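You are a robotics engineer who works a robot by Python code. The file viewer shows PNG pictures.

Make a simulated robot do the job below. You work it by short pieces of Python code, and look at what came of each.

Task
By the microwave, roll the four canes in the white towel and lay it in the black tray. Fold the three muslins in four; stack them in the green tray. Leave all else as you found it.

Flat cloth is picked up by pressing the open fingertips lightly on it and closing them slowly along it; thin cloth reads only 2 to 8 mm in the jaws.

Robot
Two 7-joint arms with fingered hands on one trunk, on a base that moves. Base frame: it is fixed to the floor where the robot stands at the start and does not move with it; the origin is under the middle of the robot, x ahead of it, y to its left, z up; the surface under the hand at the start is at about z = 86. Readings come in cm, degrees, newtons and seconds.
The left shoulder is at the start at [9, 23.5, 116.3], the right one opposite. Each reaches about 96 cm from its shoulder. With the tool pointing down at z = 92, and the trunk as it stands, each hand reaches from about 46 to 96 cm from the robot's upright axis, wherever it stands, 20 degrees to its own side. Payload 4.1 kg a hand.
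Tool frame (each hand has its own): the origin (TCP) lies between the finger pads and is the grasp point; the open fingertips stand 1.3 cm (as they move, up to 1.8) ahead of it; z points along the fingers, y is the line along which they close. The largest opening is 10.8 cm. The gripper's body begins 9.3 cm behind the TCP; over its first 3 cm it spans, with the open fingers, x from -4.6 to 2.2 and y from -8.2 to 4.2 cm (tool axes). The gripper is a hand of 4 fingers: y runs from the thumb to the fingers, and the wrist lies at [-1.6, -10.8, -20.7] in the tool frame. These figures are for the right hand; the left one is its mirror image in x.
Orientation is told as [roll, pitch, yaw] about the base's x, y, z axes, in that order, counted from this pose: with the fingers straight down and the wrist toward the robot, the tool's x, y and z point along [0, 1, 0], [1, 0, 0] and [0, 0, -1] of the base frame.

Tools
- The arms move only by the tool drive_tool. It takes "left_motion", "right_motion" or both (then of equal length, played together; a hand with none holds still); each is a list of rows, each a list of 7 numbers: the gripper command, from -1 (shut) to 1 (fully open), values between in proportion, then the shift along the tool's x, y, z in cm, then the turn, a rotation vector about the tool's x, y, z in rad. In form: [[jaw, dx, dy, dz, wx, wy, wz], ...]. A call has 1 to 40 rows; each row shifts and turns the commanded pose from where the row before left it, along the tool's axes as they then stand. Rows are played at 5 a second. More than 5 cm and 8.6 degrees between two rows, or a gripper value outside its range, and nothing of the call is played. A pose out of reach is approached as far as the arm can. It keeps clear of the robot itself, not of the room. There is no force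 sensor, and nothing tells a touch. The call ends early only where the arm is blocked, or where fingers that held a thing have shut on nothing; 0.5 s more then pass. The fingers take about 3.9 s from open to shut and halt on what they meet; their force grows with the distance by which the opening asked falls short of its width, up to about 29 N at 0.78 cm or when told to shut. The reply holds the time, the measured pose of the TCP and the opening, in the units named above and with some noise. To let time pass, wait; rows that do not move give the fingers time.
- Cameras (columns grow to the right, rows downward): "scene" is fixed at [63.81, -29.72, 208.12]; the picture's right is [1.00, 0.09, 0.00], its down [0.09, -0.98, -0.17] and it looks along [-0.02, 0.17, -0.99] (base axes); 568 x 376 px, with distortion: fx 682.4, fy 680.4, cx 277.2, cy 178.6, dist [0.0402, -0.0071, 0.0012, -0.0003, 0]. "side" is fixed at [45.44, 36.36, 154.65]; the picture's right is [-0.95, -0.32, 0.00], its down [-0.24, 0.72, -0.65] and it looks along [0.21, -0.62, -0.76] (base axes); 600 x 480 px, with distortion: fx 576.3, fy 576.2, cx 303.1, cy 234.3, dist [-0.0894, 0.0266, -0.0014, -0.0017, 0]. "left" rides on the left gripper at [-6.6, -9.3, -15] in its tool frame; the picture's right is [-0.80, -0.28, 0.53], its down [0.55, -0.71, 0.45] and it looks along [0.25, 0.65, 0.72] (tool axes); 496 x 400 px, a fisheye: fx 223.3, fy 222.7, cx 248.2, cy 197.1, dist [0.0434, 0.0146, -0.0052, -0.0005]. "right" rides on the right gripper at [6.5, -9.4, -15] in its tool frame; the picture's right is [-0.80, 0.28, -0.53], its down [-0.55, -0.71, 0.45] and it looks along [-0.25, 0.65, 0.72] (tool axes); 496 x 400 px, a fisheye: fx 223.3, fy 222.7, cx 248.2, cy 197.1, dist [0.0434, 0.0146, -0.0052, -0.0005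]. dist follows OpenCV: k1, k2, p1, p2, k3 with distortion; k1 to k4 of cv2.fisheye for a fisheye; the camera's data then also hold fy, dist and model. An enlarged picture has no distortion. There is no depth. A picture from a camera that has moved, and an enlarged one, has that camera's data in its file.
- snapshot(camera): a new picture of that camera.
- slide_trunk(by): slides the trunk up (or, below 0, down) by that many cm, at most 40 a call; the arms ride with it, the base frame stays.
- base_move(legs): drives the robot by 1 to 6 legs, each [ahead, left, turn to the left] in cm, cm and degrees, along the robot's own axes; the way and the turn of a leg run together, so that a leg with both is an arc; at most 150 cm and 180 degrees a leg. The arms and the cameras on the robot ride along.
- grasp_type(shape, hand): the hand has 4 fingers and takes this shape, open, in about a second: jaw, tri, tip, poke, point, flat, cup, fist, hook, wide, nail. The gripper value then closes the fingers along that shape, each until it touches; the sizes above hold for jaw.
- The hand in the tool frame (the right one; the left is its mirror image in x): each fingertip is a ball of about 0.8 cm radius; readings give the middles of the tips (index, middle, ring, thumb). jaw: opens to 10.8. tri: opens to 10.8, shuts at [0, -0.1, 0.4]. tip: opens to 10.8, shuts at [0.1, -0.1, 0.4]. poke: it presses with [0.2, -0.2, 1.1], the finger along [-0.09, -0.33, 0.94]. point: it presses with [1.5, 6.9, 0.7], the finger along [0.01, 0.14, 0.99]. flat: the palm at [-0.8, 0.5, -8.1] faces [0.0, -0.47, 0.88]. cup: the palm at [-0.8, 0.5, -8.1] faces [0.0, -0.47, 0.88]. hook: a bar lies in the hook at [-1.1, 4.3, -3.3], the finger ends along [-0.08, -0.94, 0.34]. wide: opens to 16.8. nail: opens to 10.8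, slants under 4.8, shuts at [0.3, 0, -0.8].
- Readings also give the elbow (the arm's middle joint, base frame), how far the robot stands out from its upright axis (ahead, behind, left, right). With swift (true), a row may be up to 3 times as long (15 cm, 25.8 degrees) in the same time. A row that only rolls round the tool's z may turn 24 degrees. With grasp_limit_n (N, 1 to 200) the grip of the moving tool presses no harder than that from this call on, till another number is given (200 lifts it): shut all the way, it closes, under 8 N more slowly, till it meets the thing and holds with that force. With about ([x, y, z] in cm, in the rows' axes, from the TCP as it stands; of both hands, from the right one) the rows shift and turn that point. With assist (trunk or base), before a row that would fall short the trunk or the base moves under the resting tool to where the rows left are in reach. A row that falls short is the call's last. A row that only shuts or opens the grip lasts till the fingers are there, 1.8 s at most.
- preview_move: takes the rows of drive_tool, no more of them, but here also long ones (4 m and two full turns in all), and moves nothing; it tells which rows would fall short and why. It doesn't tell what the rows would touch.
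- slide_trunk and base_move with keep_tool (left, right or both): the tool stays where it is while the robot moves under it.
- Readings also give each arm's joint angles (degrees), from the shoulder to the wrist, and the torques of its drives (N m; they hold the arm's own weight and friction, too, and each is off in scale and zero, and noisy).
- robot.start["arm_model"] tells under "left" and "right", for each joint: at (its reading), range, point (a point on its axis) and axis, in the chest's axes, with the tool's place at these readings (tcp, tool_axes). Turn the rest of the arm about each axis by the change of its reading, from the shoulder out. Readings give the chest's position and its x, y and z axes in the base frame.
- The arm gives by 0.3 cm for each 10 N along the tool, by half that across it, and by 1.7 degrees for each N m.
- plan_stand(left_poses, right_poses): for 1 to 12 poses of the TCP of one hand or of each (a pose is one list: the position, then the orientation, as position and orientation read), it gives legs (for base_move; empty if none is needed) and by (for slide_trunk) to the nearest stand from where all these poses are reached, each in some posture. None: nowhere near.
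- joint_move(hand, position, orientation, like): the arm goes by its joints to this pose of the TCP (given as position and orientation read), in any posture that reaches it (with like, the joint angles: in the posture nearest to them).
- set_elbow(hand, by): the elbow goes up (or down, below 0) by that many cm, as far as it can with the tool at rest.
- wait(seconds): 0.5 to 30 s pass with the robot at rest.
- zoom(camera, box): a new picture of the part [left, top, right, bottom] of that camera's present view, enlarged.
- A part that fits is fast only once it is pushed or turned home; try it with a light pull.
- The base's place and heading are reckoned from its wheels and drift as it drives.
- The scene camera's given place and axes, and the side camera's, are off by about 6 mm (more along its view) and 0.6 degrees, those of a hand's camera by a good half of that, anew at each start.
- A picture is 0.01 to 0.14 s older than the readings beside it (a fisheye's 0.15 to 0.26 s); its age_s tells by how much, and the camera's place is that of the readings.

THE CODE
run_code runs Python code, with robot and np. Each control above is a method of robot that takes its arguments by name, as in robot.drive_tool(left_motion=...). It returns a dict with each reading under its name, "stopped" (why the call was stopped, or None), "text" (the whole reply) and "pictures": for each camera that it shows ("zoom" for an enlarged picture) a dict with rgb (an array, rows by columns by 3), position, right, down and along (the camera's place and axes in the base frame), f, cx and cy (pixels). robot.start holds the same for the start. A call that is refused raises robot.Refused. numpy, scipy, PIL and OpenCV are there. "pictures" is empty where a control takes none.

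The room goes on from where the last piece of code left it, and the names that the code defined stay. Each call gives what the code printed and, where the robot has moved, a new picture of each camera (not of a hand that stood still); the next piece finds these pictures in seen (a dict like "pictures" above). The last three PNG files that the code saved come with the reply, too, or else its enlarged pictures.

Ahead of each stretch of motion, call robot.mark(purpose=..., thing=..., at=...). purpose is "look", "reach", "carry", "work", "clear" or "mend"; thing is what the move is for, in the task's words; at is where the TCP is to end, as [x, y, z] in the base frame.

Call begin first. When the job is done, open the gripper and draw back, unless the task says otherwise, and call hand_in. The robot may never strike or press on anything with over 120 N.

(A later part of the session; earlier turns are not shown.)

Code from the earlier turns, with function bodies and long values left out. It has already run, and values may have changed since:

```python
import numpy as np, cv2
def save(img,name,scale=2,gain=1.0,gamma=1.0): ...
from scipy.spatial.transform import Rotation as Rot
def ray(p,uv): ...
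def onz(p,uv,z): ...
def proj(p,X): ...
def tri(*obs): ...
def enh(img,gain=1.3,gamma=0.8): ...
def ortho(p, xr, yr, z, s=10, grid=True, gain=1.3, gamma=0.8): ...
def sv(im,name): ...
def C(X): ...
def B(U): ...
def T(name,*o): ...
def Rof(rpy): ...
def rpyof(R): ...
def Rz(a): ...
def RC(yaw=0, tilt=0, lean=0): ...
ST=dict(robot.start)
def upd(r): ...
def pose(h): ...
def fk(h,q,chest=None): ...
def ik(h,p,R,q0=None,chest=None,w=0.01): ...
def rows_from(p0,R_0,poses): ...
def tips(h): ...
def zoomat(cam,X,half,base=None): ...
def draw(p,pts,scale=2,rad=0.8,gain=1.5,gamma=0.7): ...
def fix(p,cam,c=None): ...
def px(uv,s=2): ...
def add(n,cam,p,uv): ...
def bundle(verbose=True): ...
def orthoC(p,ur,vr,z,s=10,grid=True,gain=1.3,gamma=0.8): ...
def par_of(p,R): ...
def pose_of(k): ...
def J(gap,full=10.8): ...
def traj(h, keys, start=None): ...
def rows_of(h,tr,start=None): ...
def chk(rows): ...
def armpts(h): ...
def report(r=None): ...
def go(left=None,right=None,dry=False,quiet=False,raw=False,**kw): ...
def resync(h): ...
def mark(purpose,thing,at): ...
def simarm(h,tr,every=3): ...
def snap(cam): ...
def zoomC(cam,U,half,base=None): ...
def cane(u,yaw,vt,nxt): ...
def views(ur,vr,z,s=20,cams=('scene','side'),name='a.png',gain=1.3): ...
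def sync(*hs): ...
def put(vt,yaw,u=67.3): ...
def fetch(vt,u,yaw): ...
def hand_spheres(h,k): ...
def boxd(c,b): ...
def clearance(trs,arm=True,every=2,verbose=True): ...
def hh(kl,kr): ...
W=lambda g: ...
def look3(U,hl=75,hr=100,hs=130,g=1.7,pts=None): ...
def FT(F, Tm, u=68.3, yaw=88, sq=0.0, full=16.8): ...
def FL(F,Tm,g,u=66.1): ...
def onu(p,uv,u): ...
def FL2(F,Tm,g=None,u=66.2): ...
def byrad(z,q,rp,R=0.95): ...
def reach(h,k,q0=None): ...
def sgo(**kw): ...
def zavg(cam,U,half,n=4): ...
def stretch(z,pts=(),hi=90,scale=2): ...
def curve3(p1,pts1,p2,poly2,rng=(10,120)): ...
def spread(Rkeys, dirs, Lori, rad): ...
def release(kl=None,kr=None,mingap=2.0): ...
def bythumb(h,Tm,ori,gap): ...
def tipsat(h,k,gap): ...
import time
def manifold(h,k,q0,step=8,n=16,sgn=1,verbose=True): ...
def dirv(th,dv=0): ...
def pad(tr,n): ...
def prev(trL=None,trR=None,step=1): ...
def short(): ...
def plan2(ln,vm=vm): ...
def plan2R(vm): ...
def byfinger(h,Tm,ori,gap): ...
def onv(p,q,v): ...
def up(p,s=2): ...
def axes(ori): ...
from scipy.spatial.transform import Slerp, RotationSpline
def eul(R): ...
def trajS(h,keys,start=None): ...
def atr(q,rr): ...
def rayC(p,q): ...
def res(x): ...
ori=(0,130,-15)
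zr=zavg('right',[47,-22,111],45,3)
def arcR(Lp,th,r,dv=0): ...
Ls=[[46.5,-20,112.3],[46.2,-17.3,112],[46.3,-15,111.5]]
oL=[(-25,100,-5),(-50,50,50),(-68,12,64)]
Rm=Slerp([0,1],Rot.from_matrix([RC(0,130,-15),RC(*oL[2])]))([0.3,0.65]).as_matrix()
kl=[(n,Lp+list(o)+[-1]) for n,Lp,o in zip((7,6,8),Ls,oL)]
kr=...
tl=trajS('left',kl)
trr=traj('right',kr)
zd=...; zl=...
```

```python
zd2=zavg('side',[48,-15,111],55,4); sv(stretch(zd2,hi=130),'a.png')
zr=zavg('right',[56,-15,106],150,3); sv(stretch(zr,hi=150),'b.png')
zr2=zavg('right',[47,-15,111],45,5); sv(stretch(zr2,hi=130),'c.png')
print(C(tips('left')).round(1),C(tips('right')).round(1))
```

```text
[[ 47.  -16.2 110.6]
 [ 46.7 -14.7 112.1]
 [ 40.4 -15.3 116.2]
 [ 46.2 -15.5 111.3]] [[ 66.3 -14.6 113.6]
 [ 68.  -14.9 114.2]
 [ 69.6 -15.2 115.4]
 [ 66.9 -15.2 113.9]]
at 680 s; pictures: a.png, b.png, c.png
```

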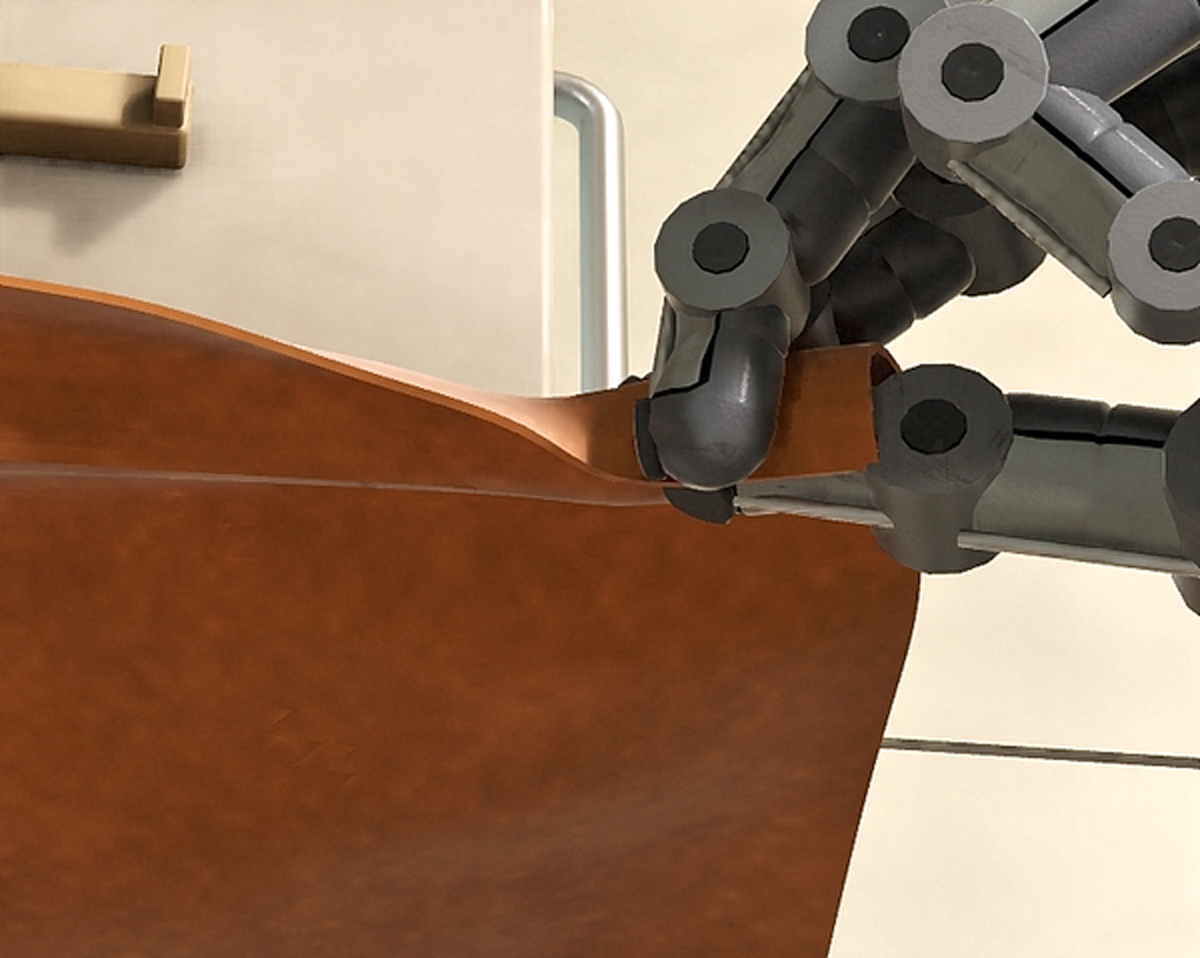

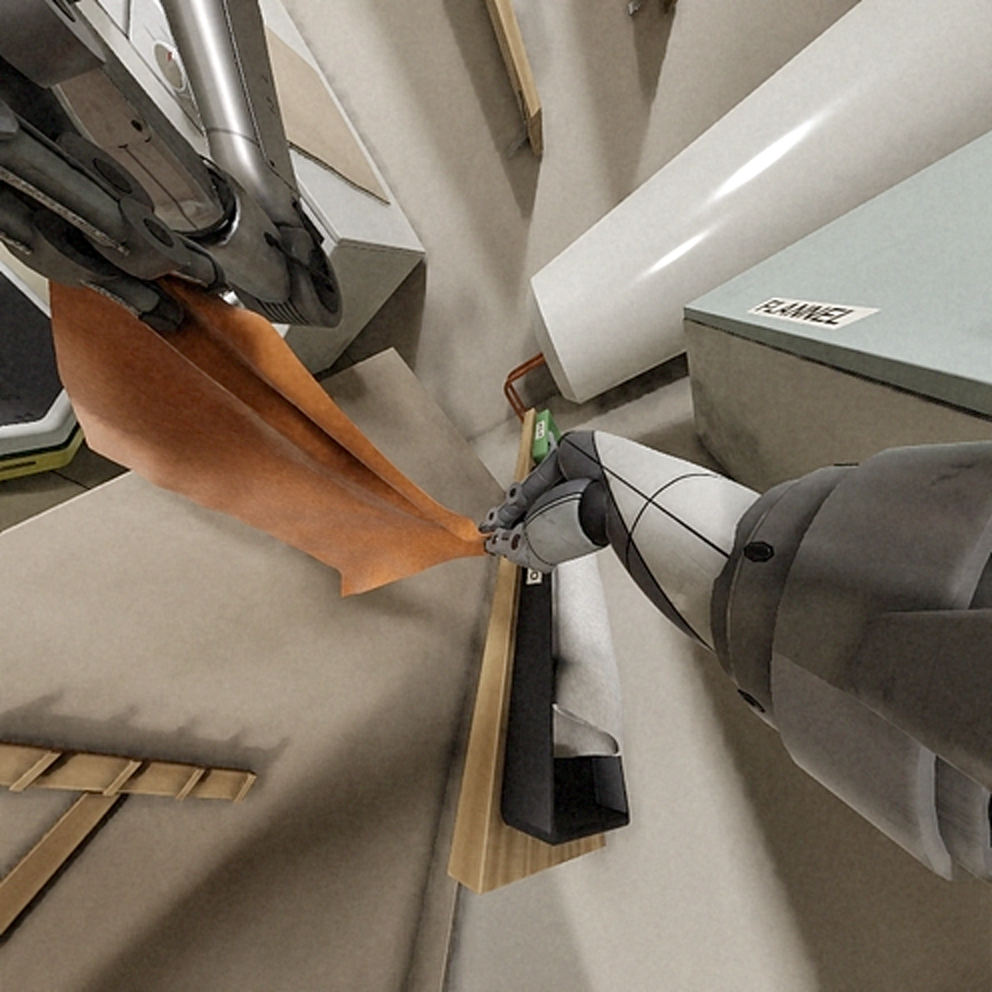

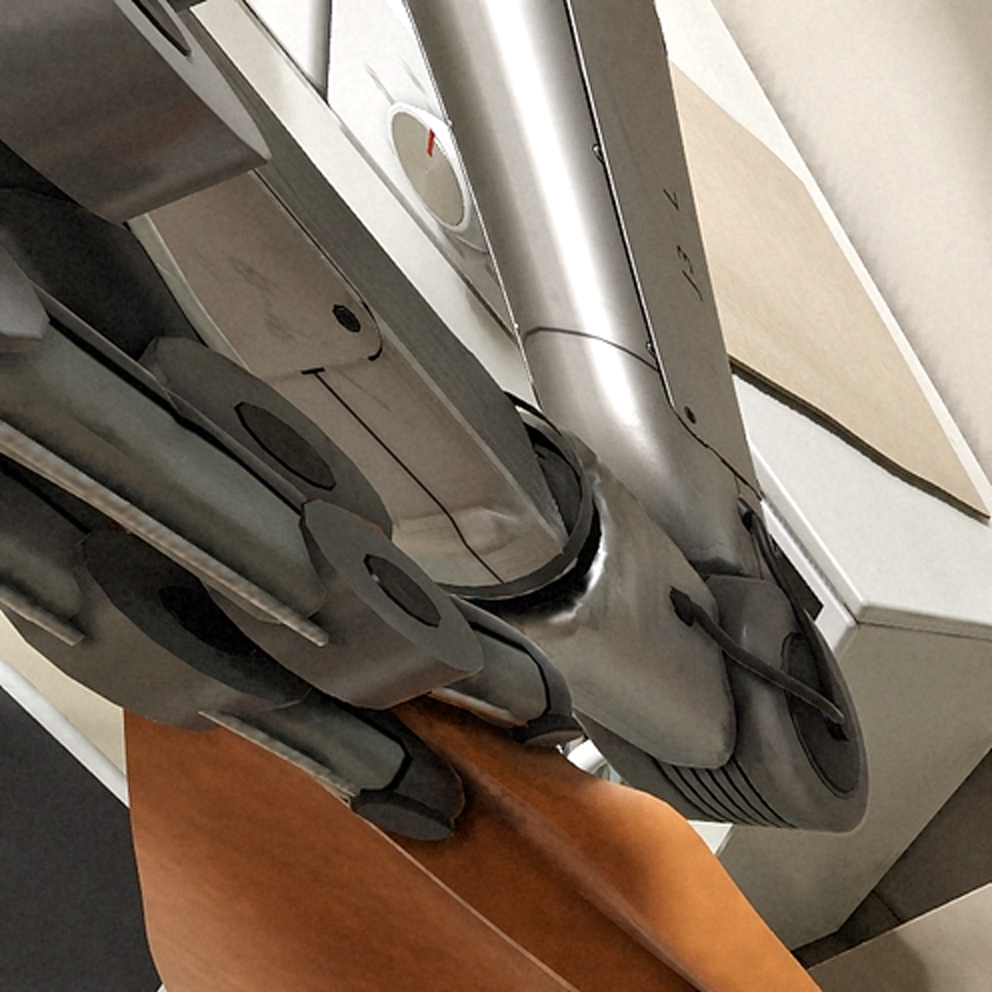

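```python
T('C',(zd,px((882,684))),(zl,px((765,208))))
T('D',(zd,px((352,650))),(zr,px((343,597))))
print('near edge'); curve3(zd,[(962,365),(940,450),(915,550),(895,630)],zl,[(250,262),(330,253),(420,235),(520,224),(640,213),(765,208)],rng=(50,95))
print('hem'); curve3(zd,[(800,674),(700,672),(600,673),(500,667),(400,658)],zl,[(765,208),(690,228),(640,245),(600,262),(560,280),(520,290),(480,304),(420,315),(390,322)],rng=(50,95))
print('far edge'); curve3(zd,[(220,290),(240,410),(270,485),(298,560),(330,620)],zr,[(483,555),(440,565),(400,577),(343,597)],rng=(45,95))
print('top'); curve3(zd,[(400,238),(500,237),(600,248),(700,275),(800,305)],zr,[(480,525),(440,500),(380,450),(330,395),(270,322),(240,308)],rng=(45,95))
print('B',[tuple(float(x) for x in onv(zd2,(878,470),v)) for v in (-15,-14.5,-14,-13.5)])
zr3=zavg('right',[66,-16,92],35,4); sv(stretch(zr3,hi=150),'a.png')
```

```text
C [46.39 -4.5  88.6 ] ctr [ 44.   -15.36  88.6 ] [0.03, 0.03]
D [69.61  0.48 87.55] ctr [ 67.74 -16.02  87.55] [1.04, 1.04]
near edge
(962, 365) [ 43.8 -16.2 108.3] px err 0.2
(940, 450) [ 43.8 -16.3 103.5] px err 0.4
(915, 550) [ 43.8 -16.1  97.4] px err 0.1
(895, 630) [ 43.9 -15.8  92.2] px err 0.3
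hem
(800, 674) [ 47.5 -15.4  88.9] px err 0.1
(700, 672) [ 51.7 -15.2  88.8] px err 0.0
(600, 673) [ 55.9 -14.7  88.8] px err 0.1
(500, 667) [ 60.1 -14.8  88.5] px err 0.1
(400, 658) [ 64.3 -14.6  88.9] px err 0.1
far edge
(220, 290) [ 68.6 -14.6 111.2] px err 0.2
(240, 410) [ 68.8 -14.5 105.1] px err 0.2
(270, 485) [ 68.6 -15.1  99.9] px err 0.1
(298, 560) [ 68.4 -15.9  93.8] px err 0.1
(330, 620) [ 67.7 -16.3  88.8] px err 2.7
top
(400, 238) [ 62.5 -15.2 113.6] px err 0.3
(500, 237) [ 59.3 -15.7 113.5] px err 0.3
(600, 248) [ 56.1 -15.8 113.2] px err 0.4
(700, 275) [ 52.8 -15.2 112.9] px err 0.5
(800, 305) [ 49.6 -14.4 112.7] px err 0.3
B [(44.5, -15.0, 111.5), (44.6, -14.5, 112.1), (44.7, -14.0, 112.6), (44.8, -13.5, 113.2)]
at 680 s; pictures: a.png
```

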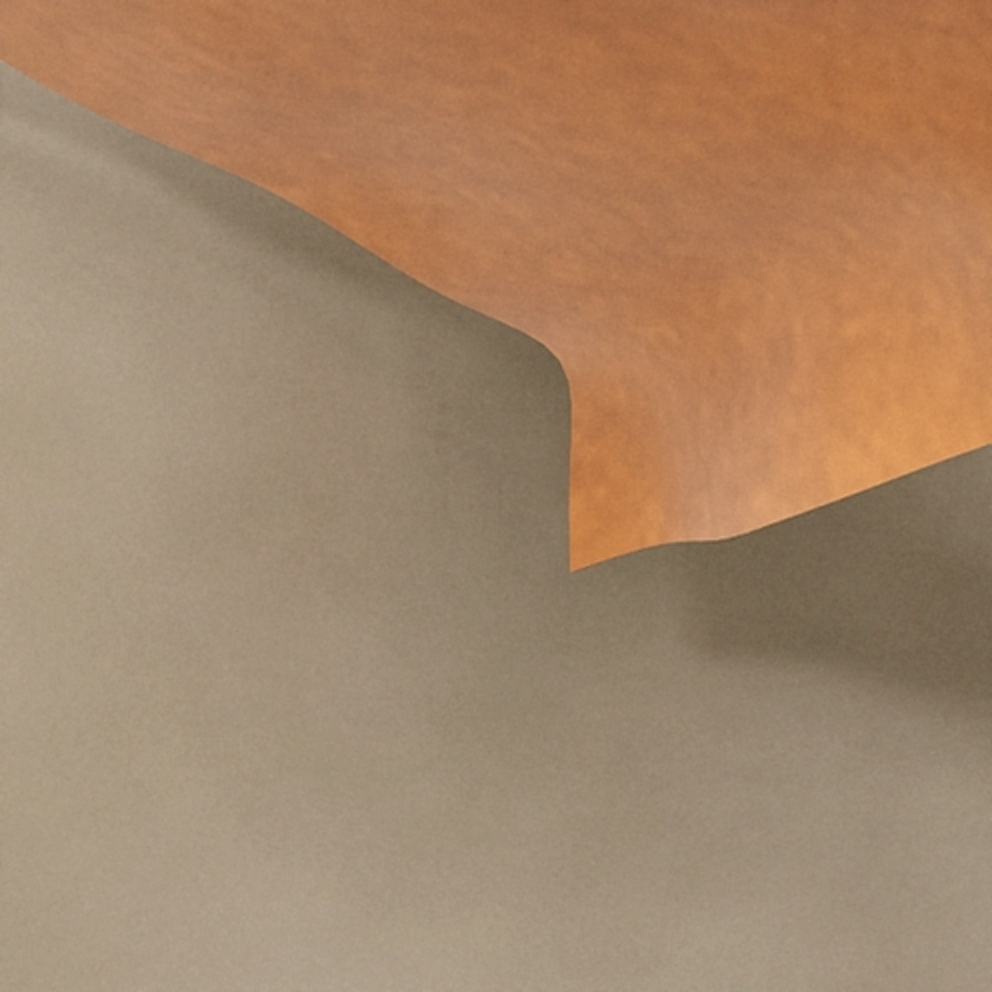

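```python
v0=-14.3
kl=[(5,[45.05,v0,109.2,-64,12,68,-1])]
kr=[(5,[66.55,v0,112.1,90,8,-12,-1])]
tl=trajS('left',kl); trr=traj('right',kr); simarm('left',tl,4); simarm('right',trr,4)
if prev(tl,trr):
    mark('work','orange muslin',trr[-1,:3])
    sgo(left=tl,right=trr,raw=True); short(); time.sleep(2)
    zd=zavg('side',[56,-15,100],150,2); sv(stretch(zd,hi=160),'a.png')
    zr=zavg('right',[62,-15,95],70,2); sv(stretch(zr,hi=150),'b.png')
    zl=zavg('left',[54,-15,94],90,2); sv(stretch(zl,hi=170),'c.png')
```

```text
0 [ 46. -15. 111. -69.  14.  68.] e 0.0 wrist [ 24. -10. 118.] elbow [36. 12. 95.] [  55.   10.  -55.  127.  -22. -106.   -9.]
4 [ 45. -14. 109. -64.  12.  68.] e 0.0 wrist [ 23. -11. 116.] elbow [35. 11. 94.] [  54.    8.  -58.  125.  -27. -111.   -8.]
0 [ 67. -15. 114.  90.   8. -21.] e 0.0 wrist [ 61. -28. 132.] elbow [ 30. -38. 120.] [ 89.  27. -40.  60. 100. -77. -59.]
4 [ 67. -14. 112.  90.   8. -12.] e 0.0 wrist [ 64. -28. 131.] elbow [ 31. -34. 121.] [ 92.  22. -40.  47. 103. -84. -62.]
['every row is in reach']
t 681.5 wall 6.6 stopped None
left [ 45.1 -14.3 109.1 -63.8  12.   67.9] err [ 0.06 -0.04 -0.11  0.2  -0.   -0.1 ] gap 0.0 elbow [35. 11. 94.] q [54.5, 7.4, -58.3, 124.9, -27.2, -111.7, -8.3]
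right [ 66.6 -14.3 112.1  90.1   7.7 -12.2] err [ 0.01  0.01 -0.03  0.1  -0.3  -0.2 ] gap 0.0 elbow [ 31. -34. 121.] q [91.5, 22.7, -40.3, 49.1, 103.1, -83.6, -60.6]
[]
at 682 s; pictures: scene, right, left, side, a.png, b.png, c.png
```

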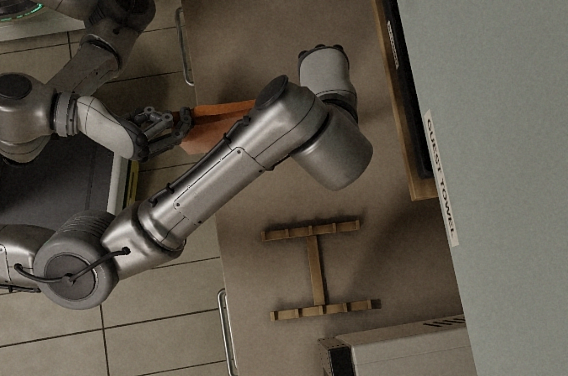

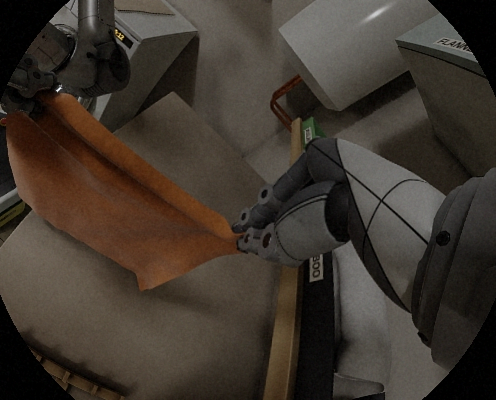

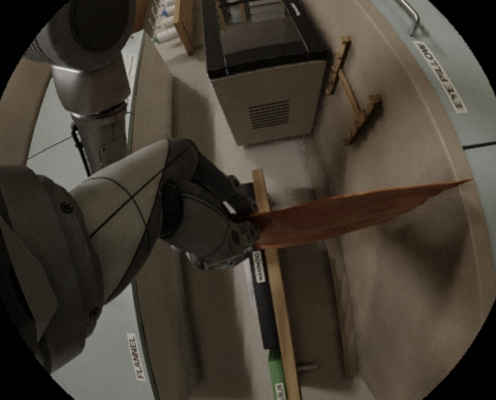

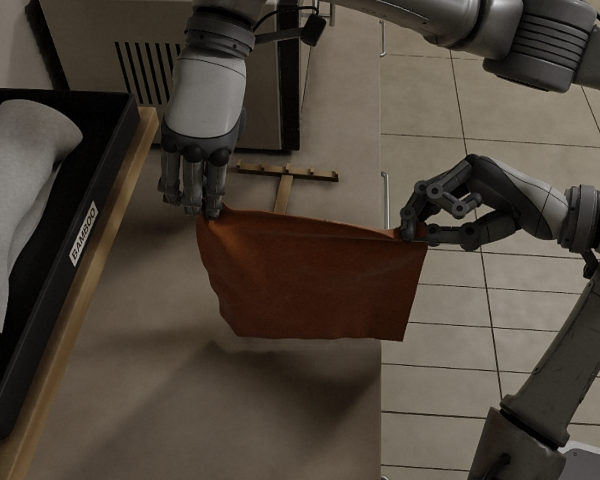

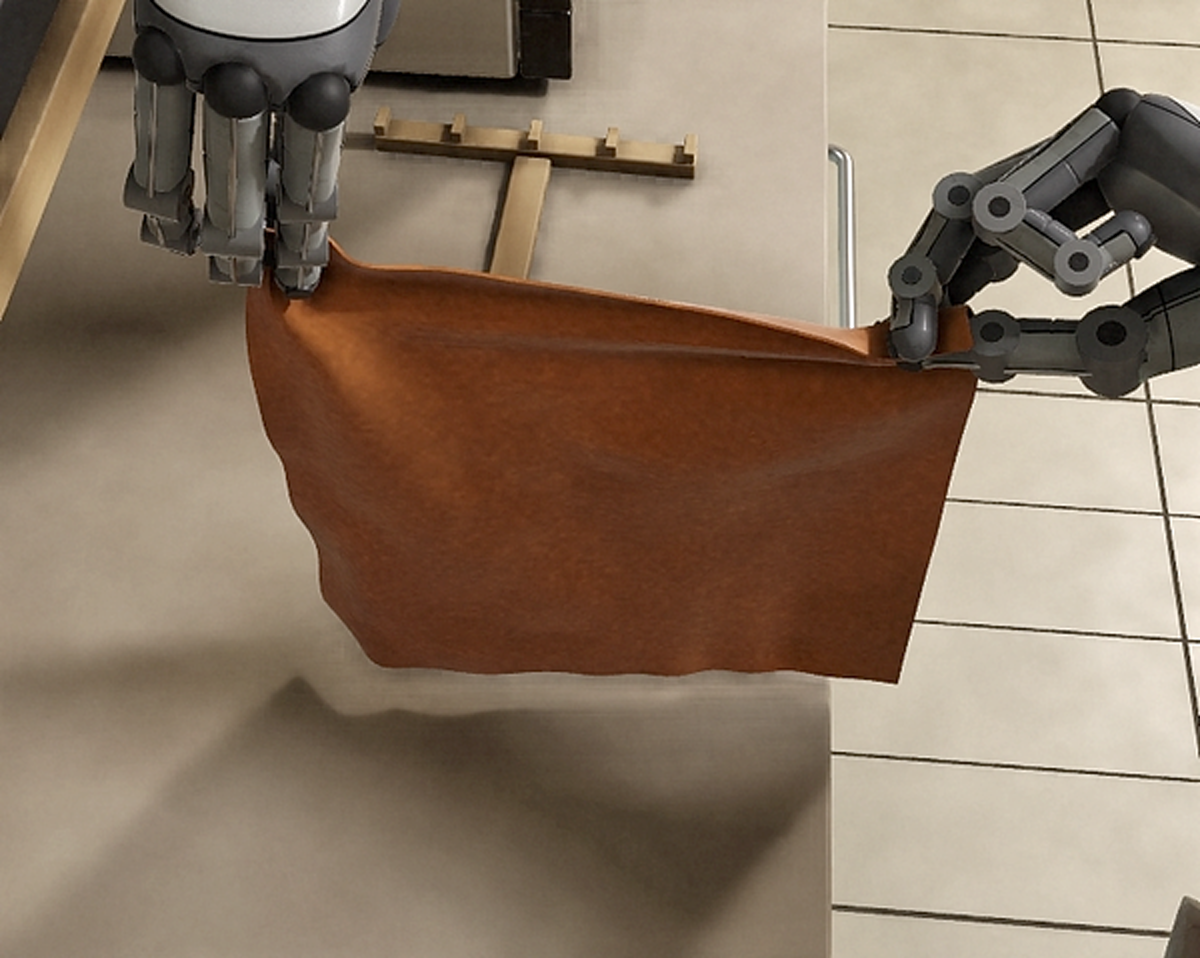

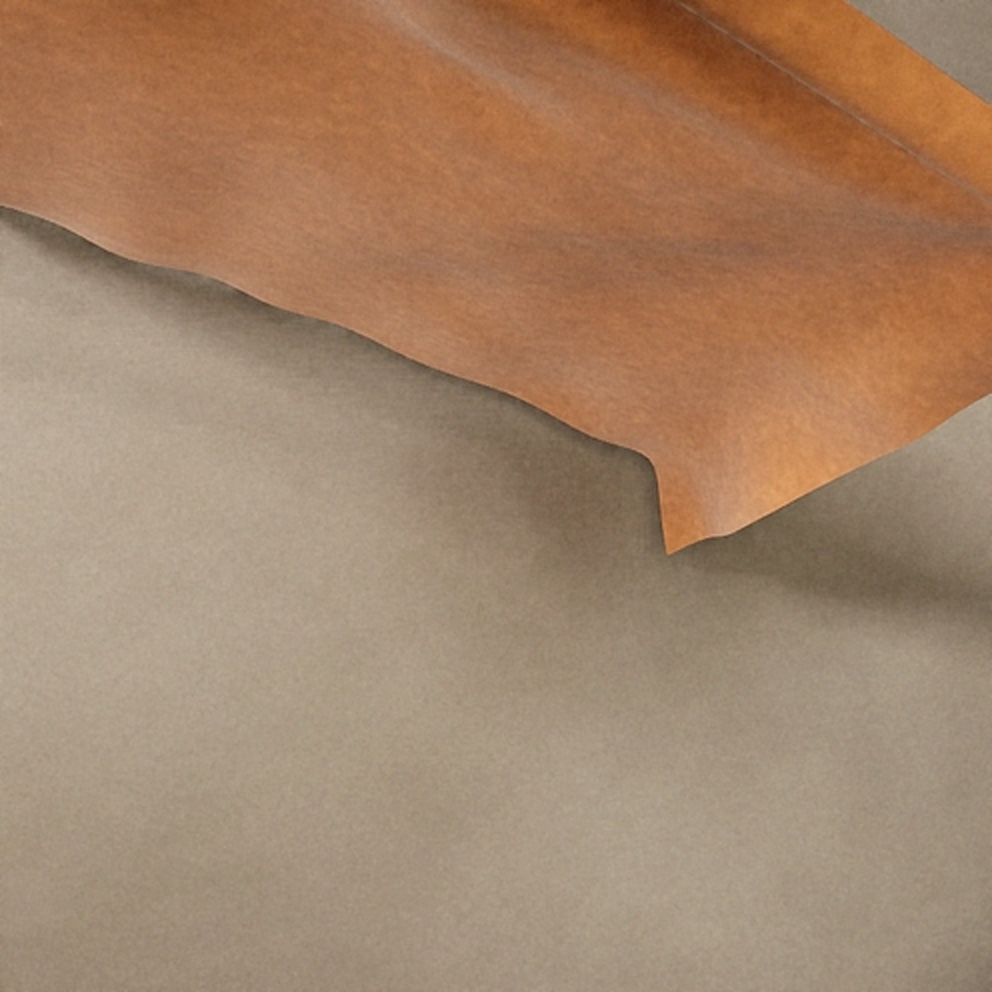

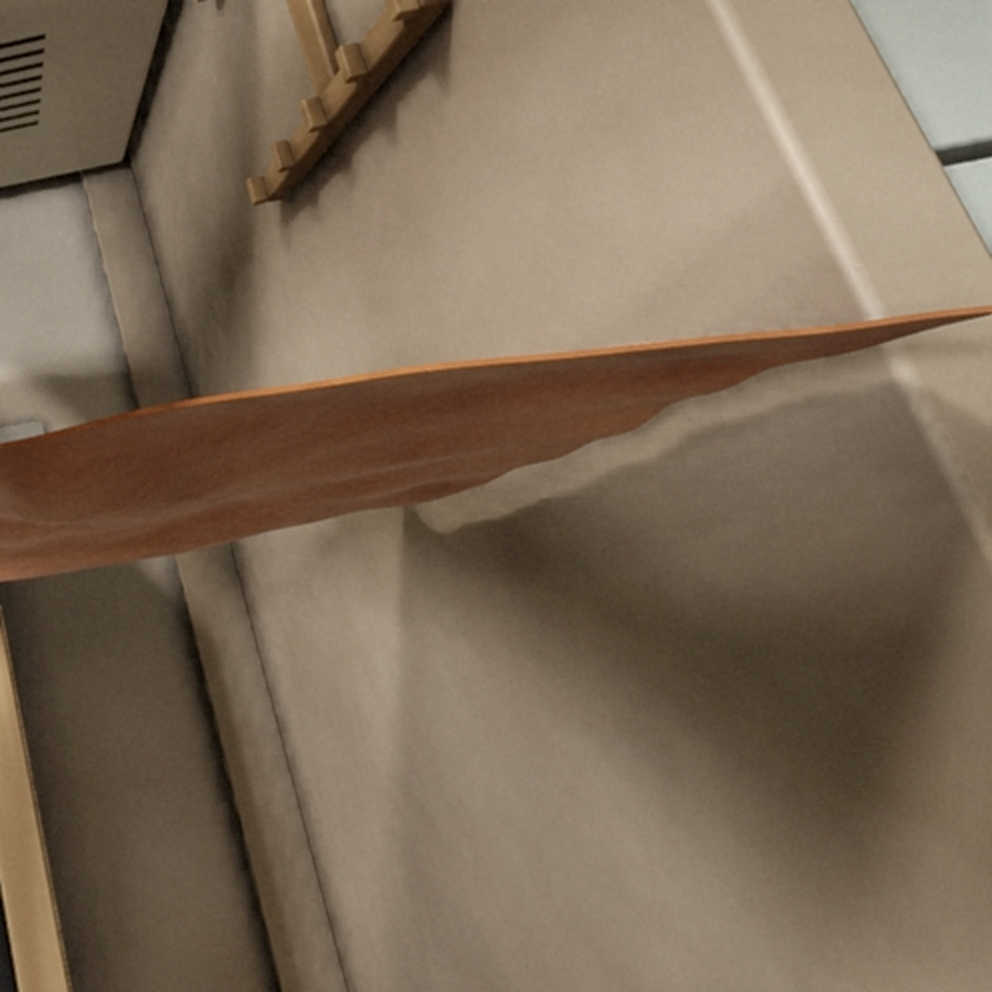

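```python
kl=[(3,[45.05,v0-2,108.1,-65,12,68,-1]),(4,[45.05,v0-5.8,105.4,-68,10,68,-1])]
kr=[(3,[66.55,v0-2,111.0,90,8,-13,-1]),(4,[66.55,v0-5.8,108.3,90,8,-14,-1])]
tl=trajS('left',kl); trr=traj('right',kr)
if prev(tl,trr):
    mark('work','orange muslin',trr[-1,:3])
    sgo(left=tl,right=trr,raw=True); short()
    zd=zavg('side',[56,-17,94],130,2); sv(stretch(zd,hi=160),'a.png')
    zr=zavg('right',[62,-17,90],70,2); sv(stretch(zr,hi=150),'b.png')
    zl=zavg('left',[54,-17,90],90,2); sv(stretch(zl,hi=170),'c.png')
```

```text
['every row is in reach']
t 683.7 wall 9.5 stopped None
left [ 45.1 -20.2 105.3 -67.7   9.9  67.9] err [ 0.03 -0.05 -0.09  0.3  -0.1  -0.1 ] gap 0.0 elbow [33.  9. 93.] q [53.9, 4.7, -62.4, 116.8, -26.2, -104.9, -4.3]
right [ 66.5 -20.3 108.3  90.    7.8 -14. ] err [-0.08 -0.17 -0.02  0.   -0.2  -0.  ] gap 0.0 elbow [ 30. -39. 118.] q [85.6, 28.2, -40.6, 54.2, 103.8, -82.3, -64.6]
[]
at 684 s; pictures: scene, right, left, side, a.png, b.png, c.png
```

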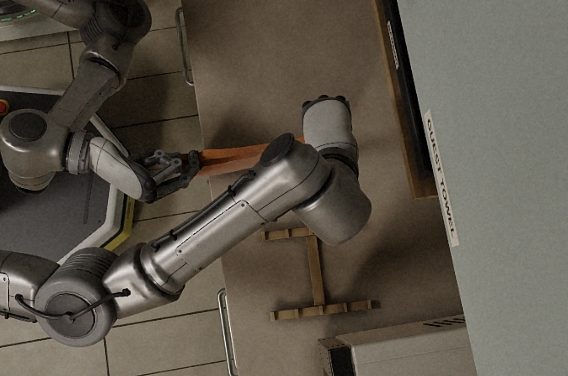

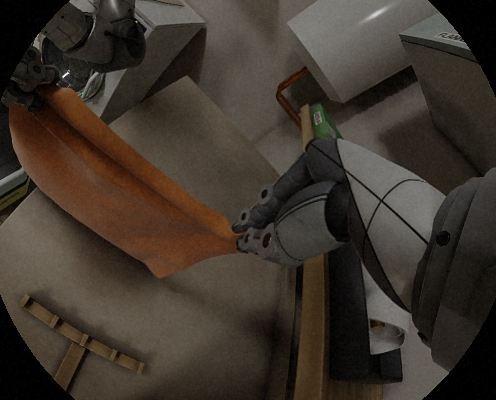

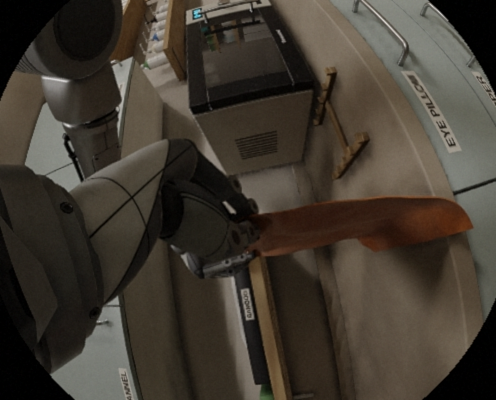

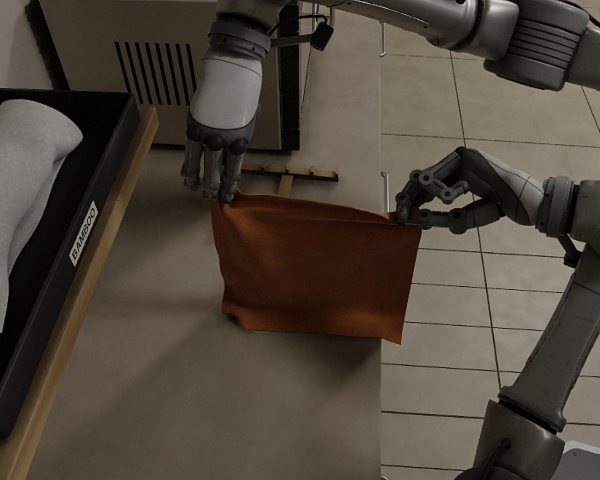

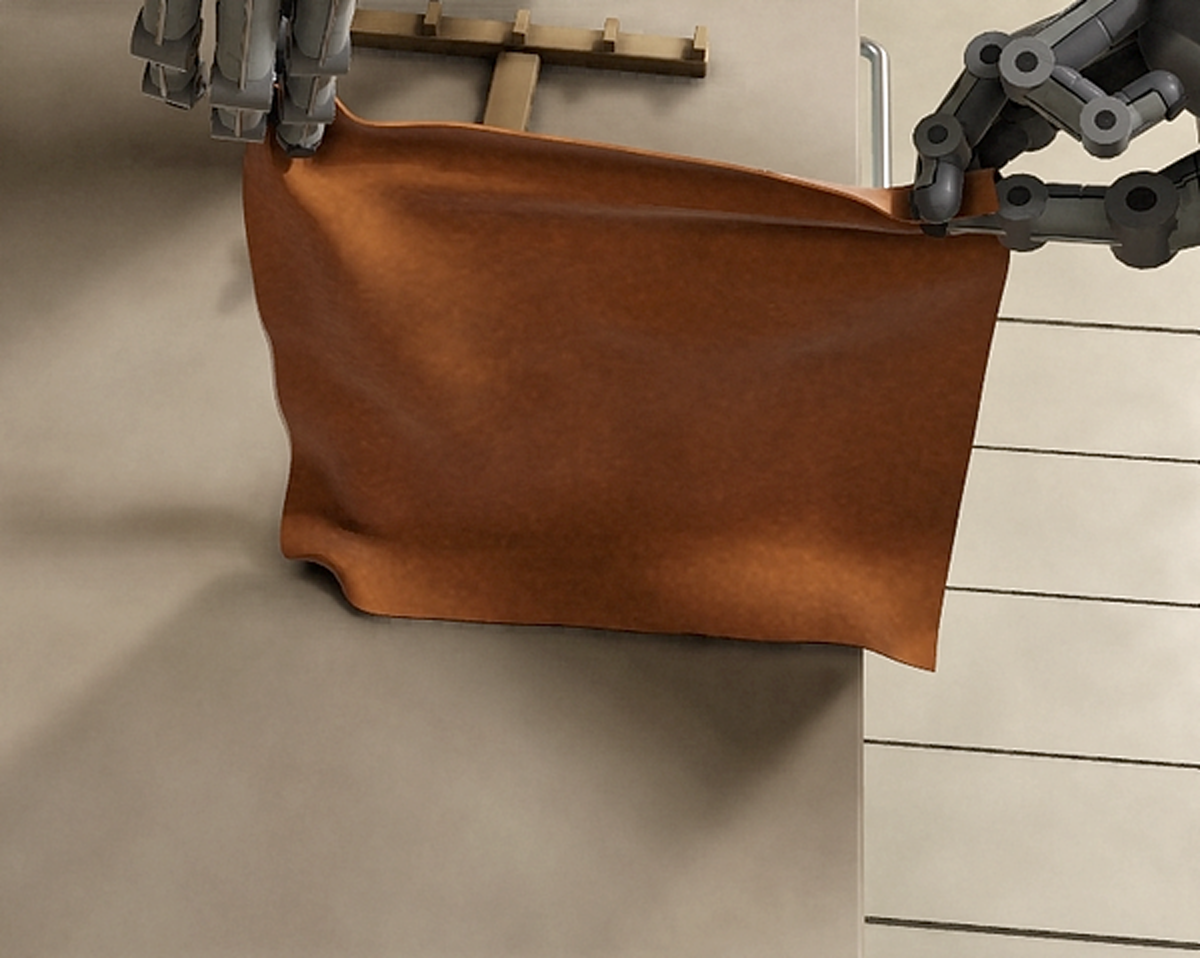

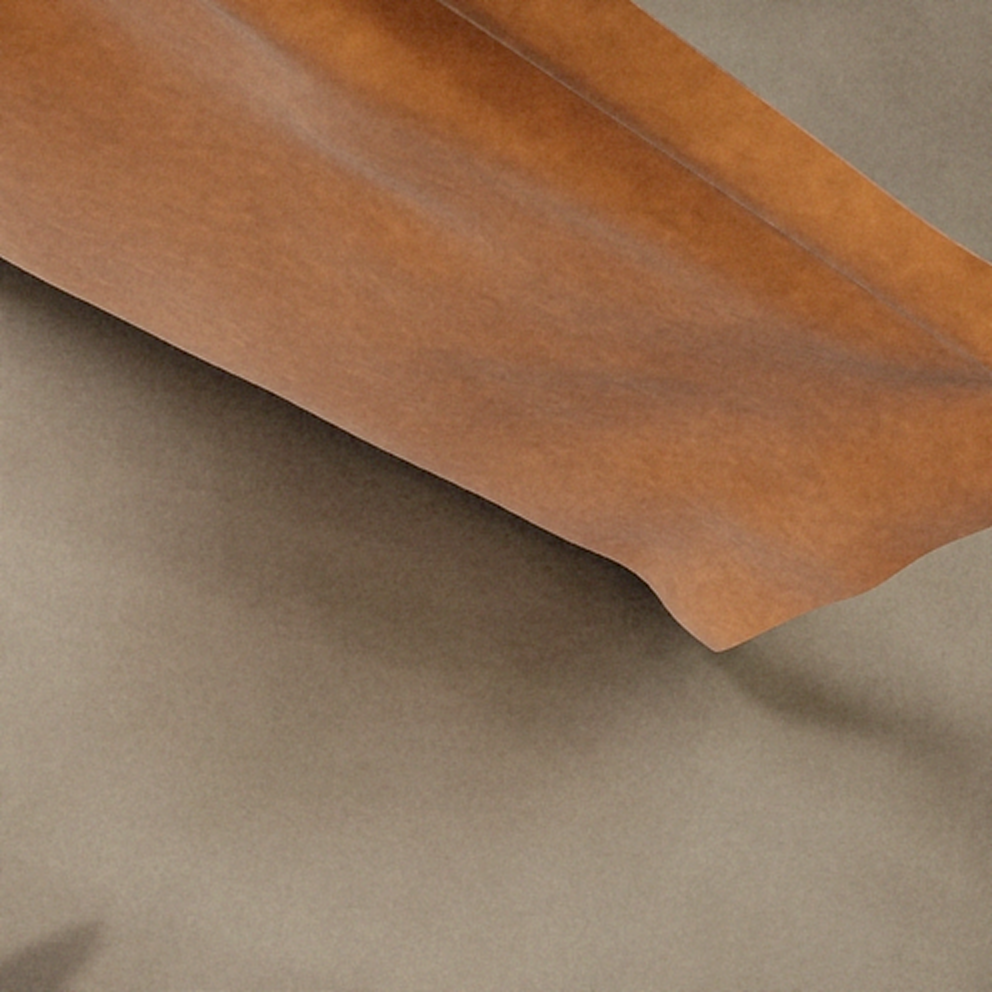

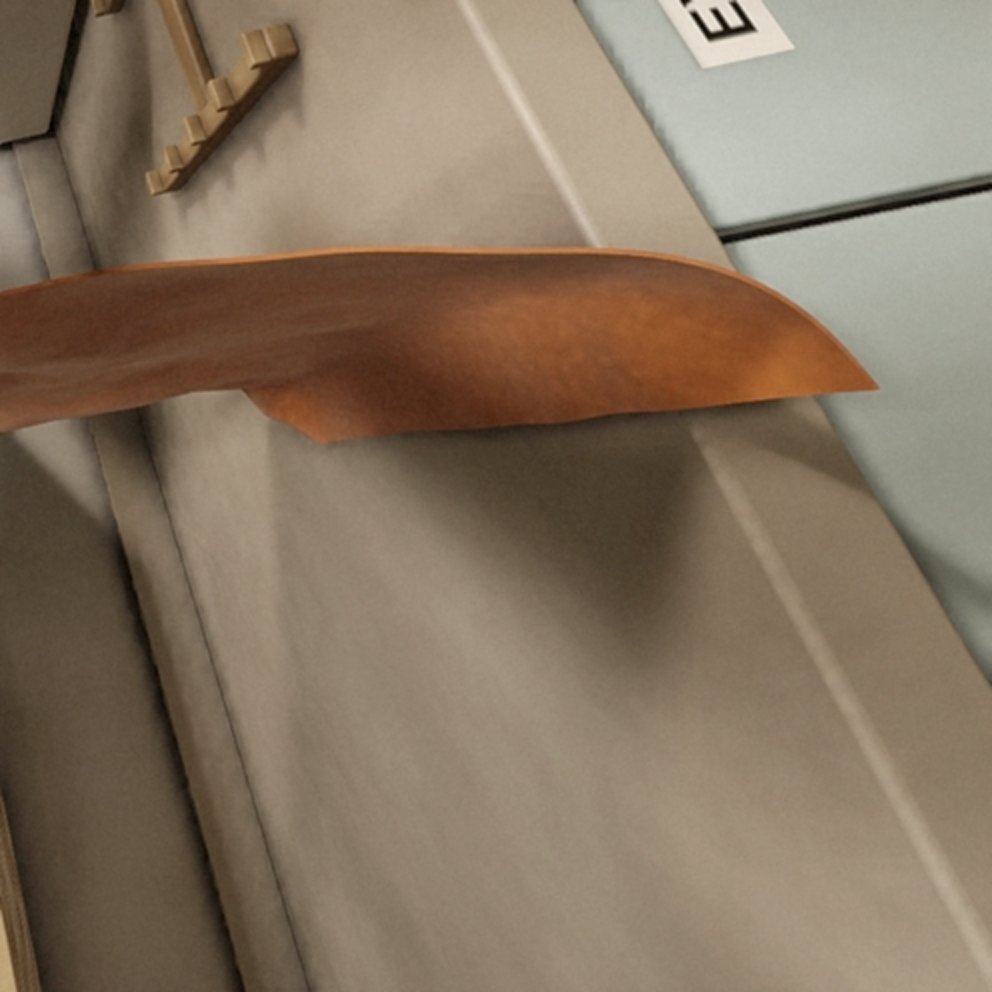

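```python
zd2=zavg('side',[66.5,-17,87],32,6); sv(stretch(zd2,hi=140),'a.png')
zr2=zavg('right',[66.5,-18,87],24,6); sv(stretch(zr2,hi=130),'b.png')
zl2=zavg('left',[66.5,-17,87],22,6); sv(stretch(zl2,hi=150),'c.png')
for q in [(375,614),(600,630),(860,645),(290,560)]: print(q,C(onz(zd,px(q)[None],86.0)).round(1))
print(C(onz(zr,px((718,652))[None],86.0)).round(1),C(onz(zr,px((718,652))[None],88.0)).round(1))
```

```text
(375, 614) [[ 64.3 -15.4  86. ]]
(600, 630) [[ 55.8 -15.4  86. ]]
(860, 645) [[ 46.  -15.7  86. ]]
(290, 560) [[ 68.  -17.4  86. ]]
[[ 69.  -18.8  86. ]] [[ 68.2 -19.5  88. ]]
at 684 s; pictures: a.png, b.png, c.png
```

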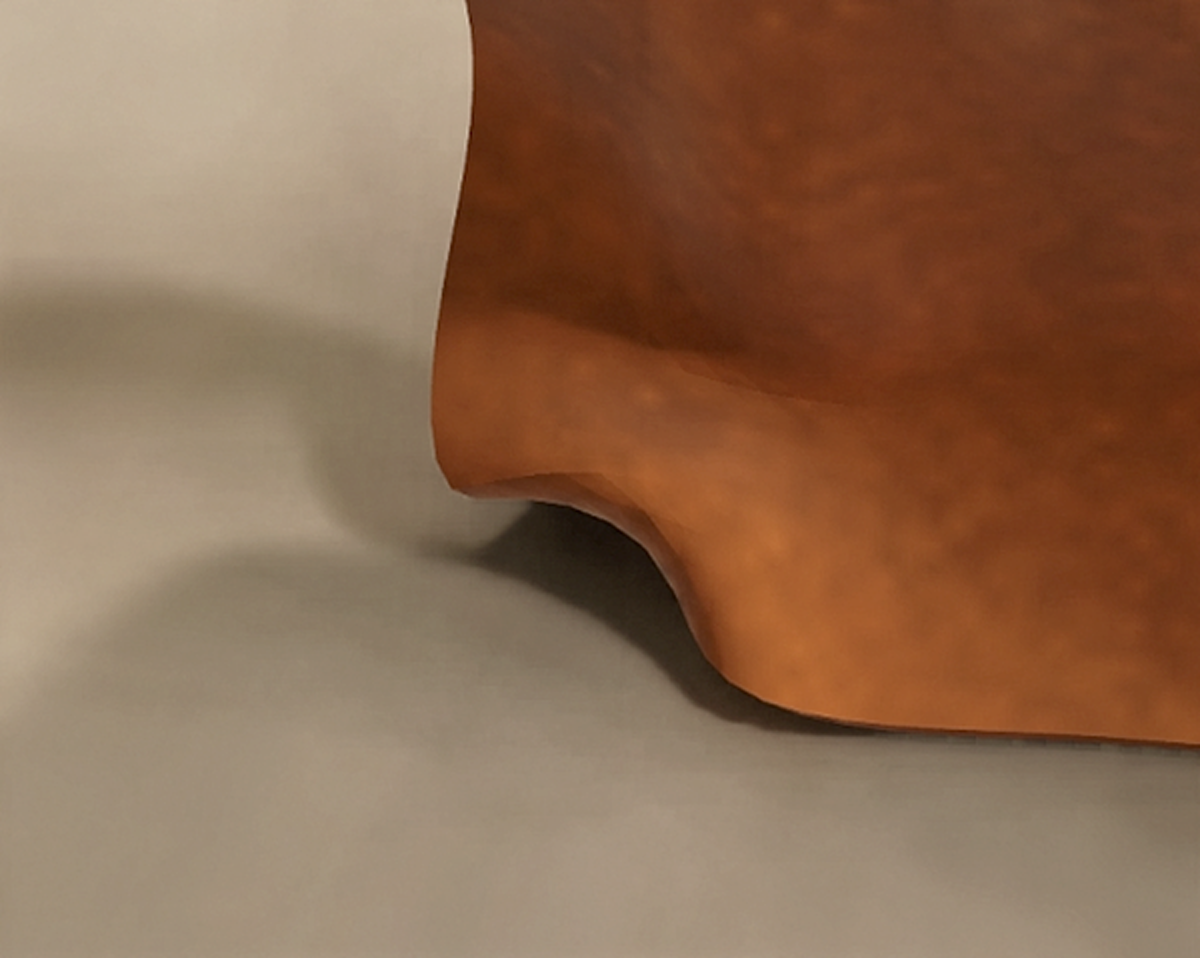

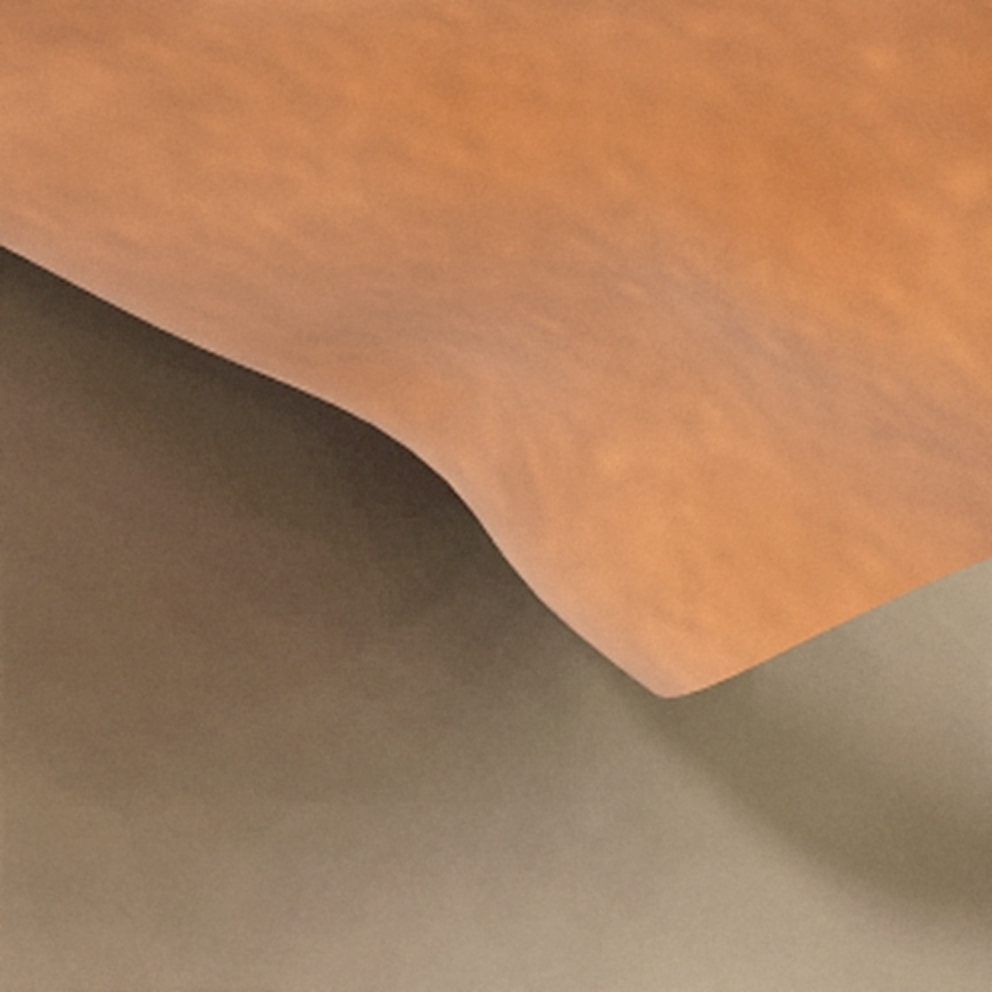

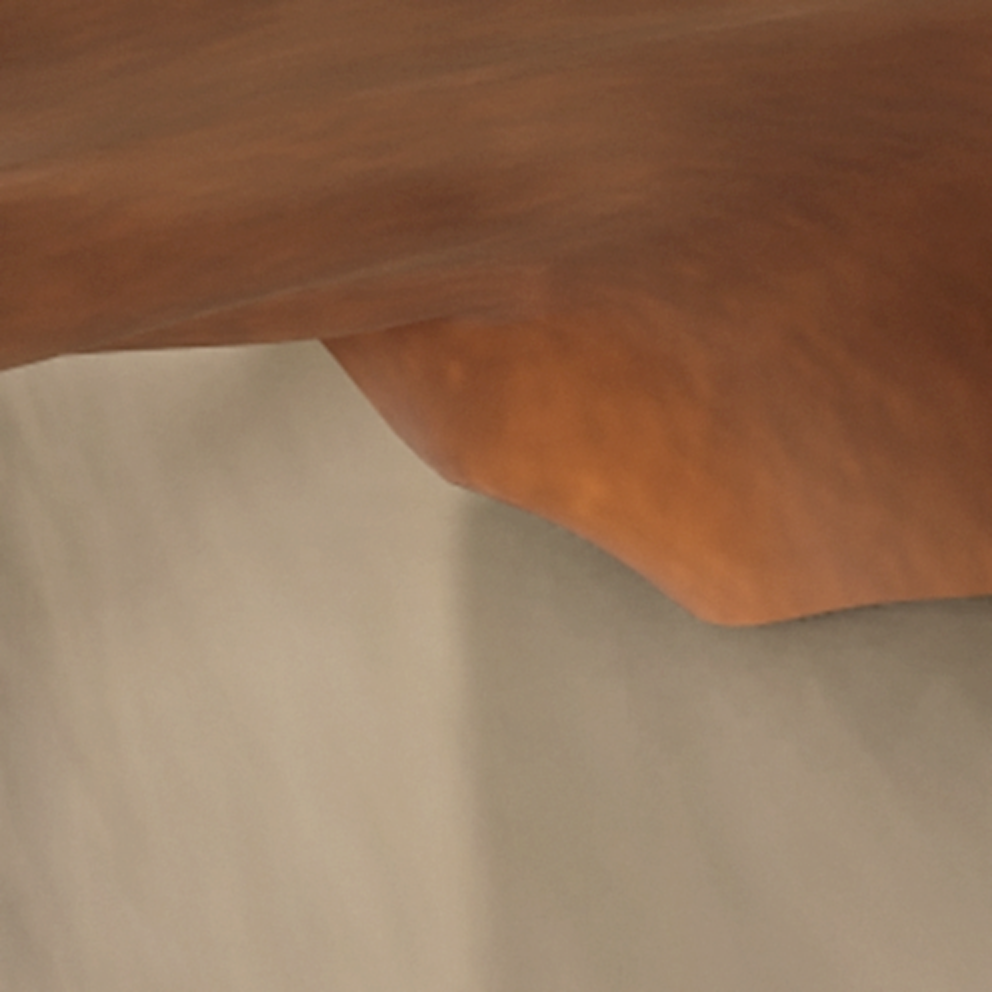

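```python
print('rack',[C(onz(zd,px(q)[None],85.9)).round(1) for q in [(705,77),(360,37)]])
v0=-16.4
kl=[(3,[45.05,v0-7.2,104.4,-70,10,68,-1]),(3,[45.05,v0-10.2,101.4,-72,10,68,-1]),(4,[45.05,v0-12.8,97.7,-72,14,66,-1])]
kr=[(3,[66.55,v0-7.2,107.3,90,6,-14,-1]),(3,[66.55,v0-10.2,104.3,90,4,-15,-1]),(4,[66.55,v0-12.8,100.6,90,0,-16,-1])]
tl=trajS('left',kl); trr=traj('right',kr); clearance({'left':tl,'right':trr})
if prev(tl,trr):
    mark('work','orange muslin',trr[-1,:3])
    sgo(left=tl,right=trr,raw=True); short()
    zd=zavg('side',[56,-22,90],130,2); sv(stretch(zd,hi=160),'a.png')
    zs=zavg('scene',[56,-22,90],105,2); sv(stretch(zs,hi=170),'b.png')
    zl=zavg('left',[50,-24,90],110,2); sv(stretch(zl,hi=170),'c.png')
```

```text
rack [array([[ 53.4, -45.5,  85.9]]), array([[ 69.9, -46.7,  85.9]])]
close: {} hands (7.7, 4, (np.int64(1), np.int64(12)))
['every row is in reach']
t 687.2 wall 14.7 stopped None
left [ 45.  -29.3  97.6 -71.7  13.8  65.9] err [-0.01 -0.06 -0.13  0.3  -0.2  -0.1 ] gap 0.0 elbow [31.  7. 91.] q [51.3, -0.2, -68.8, 100.1, -30.0, -89.9, 9.0]
right [ 66.5 -29.4 100.6  90.   -0.3 -16. ] err [-0.06 -0.19 -0.03  0.   -0.3   0.  ] gap 0.0 elbow [ 28. -42. 115.] q [79.9, 32.7, -44.4, 55.2, 99.9, -81.8, -73.4]
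[]
at 688 s; pictures: scene, right, left, side, a.png, b.png, c.png
```

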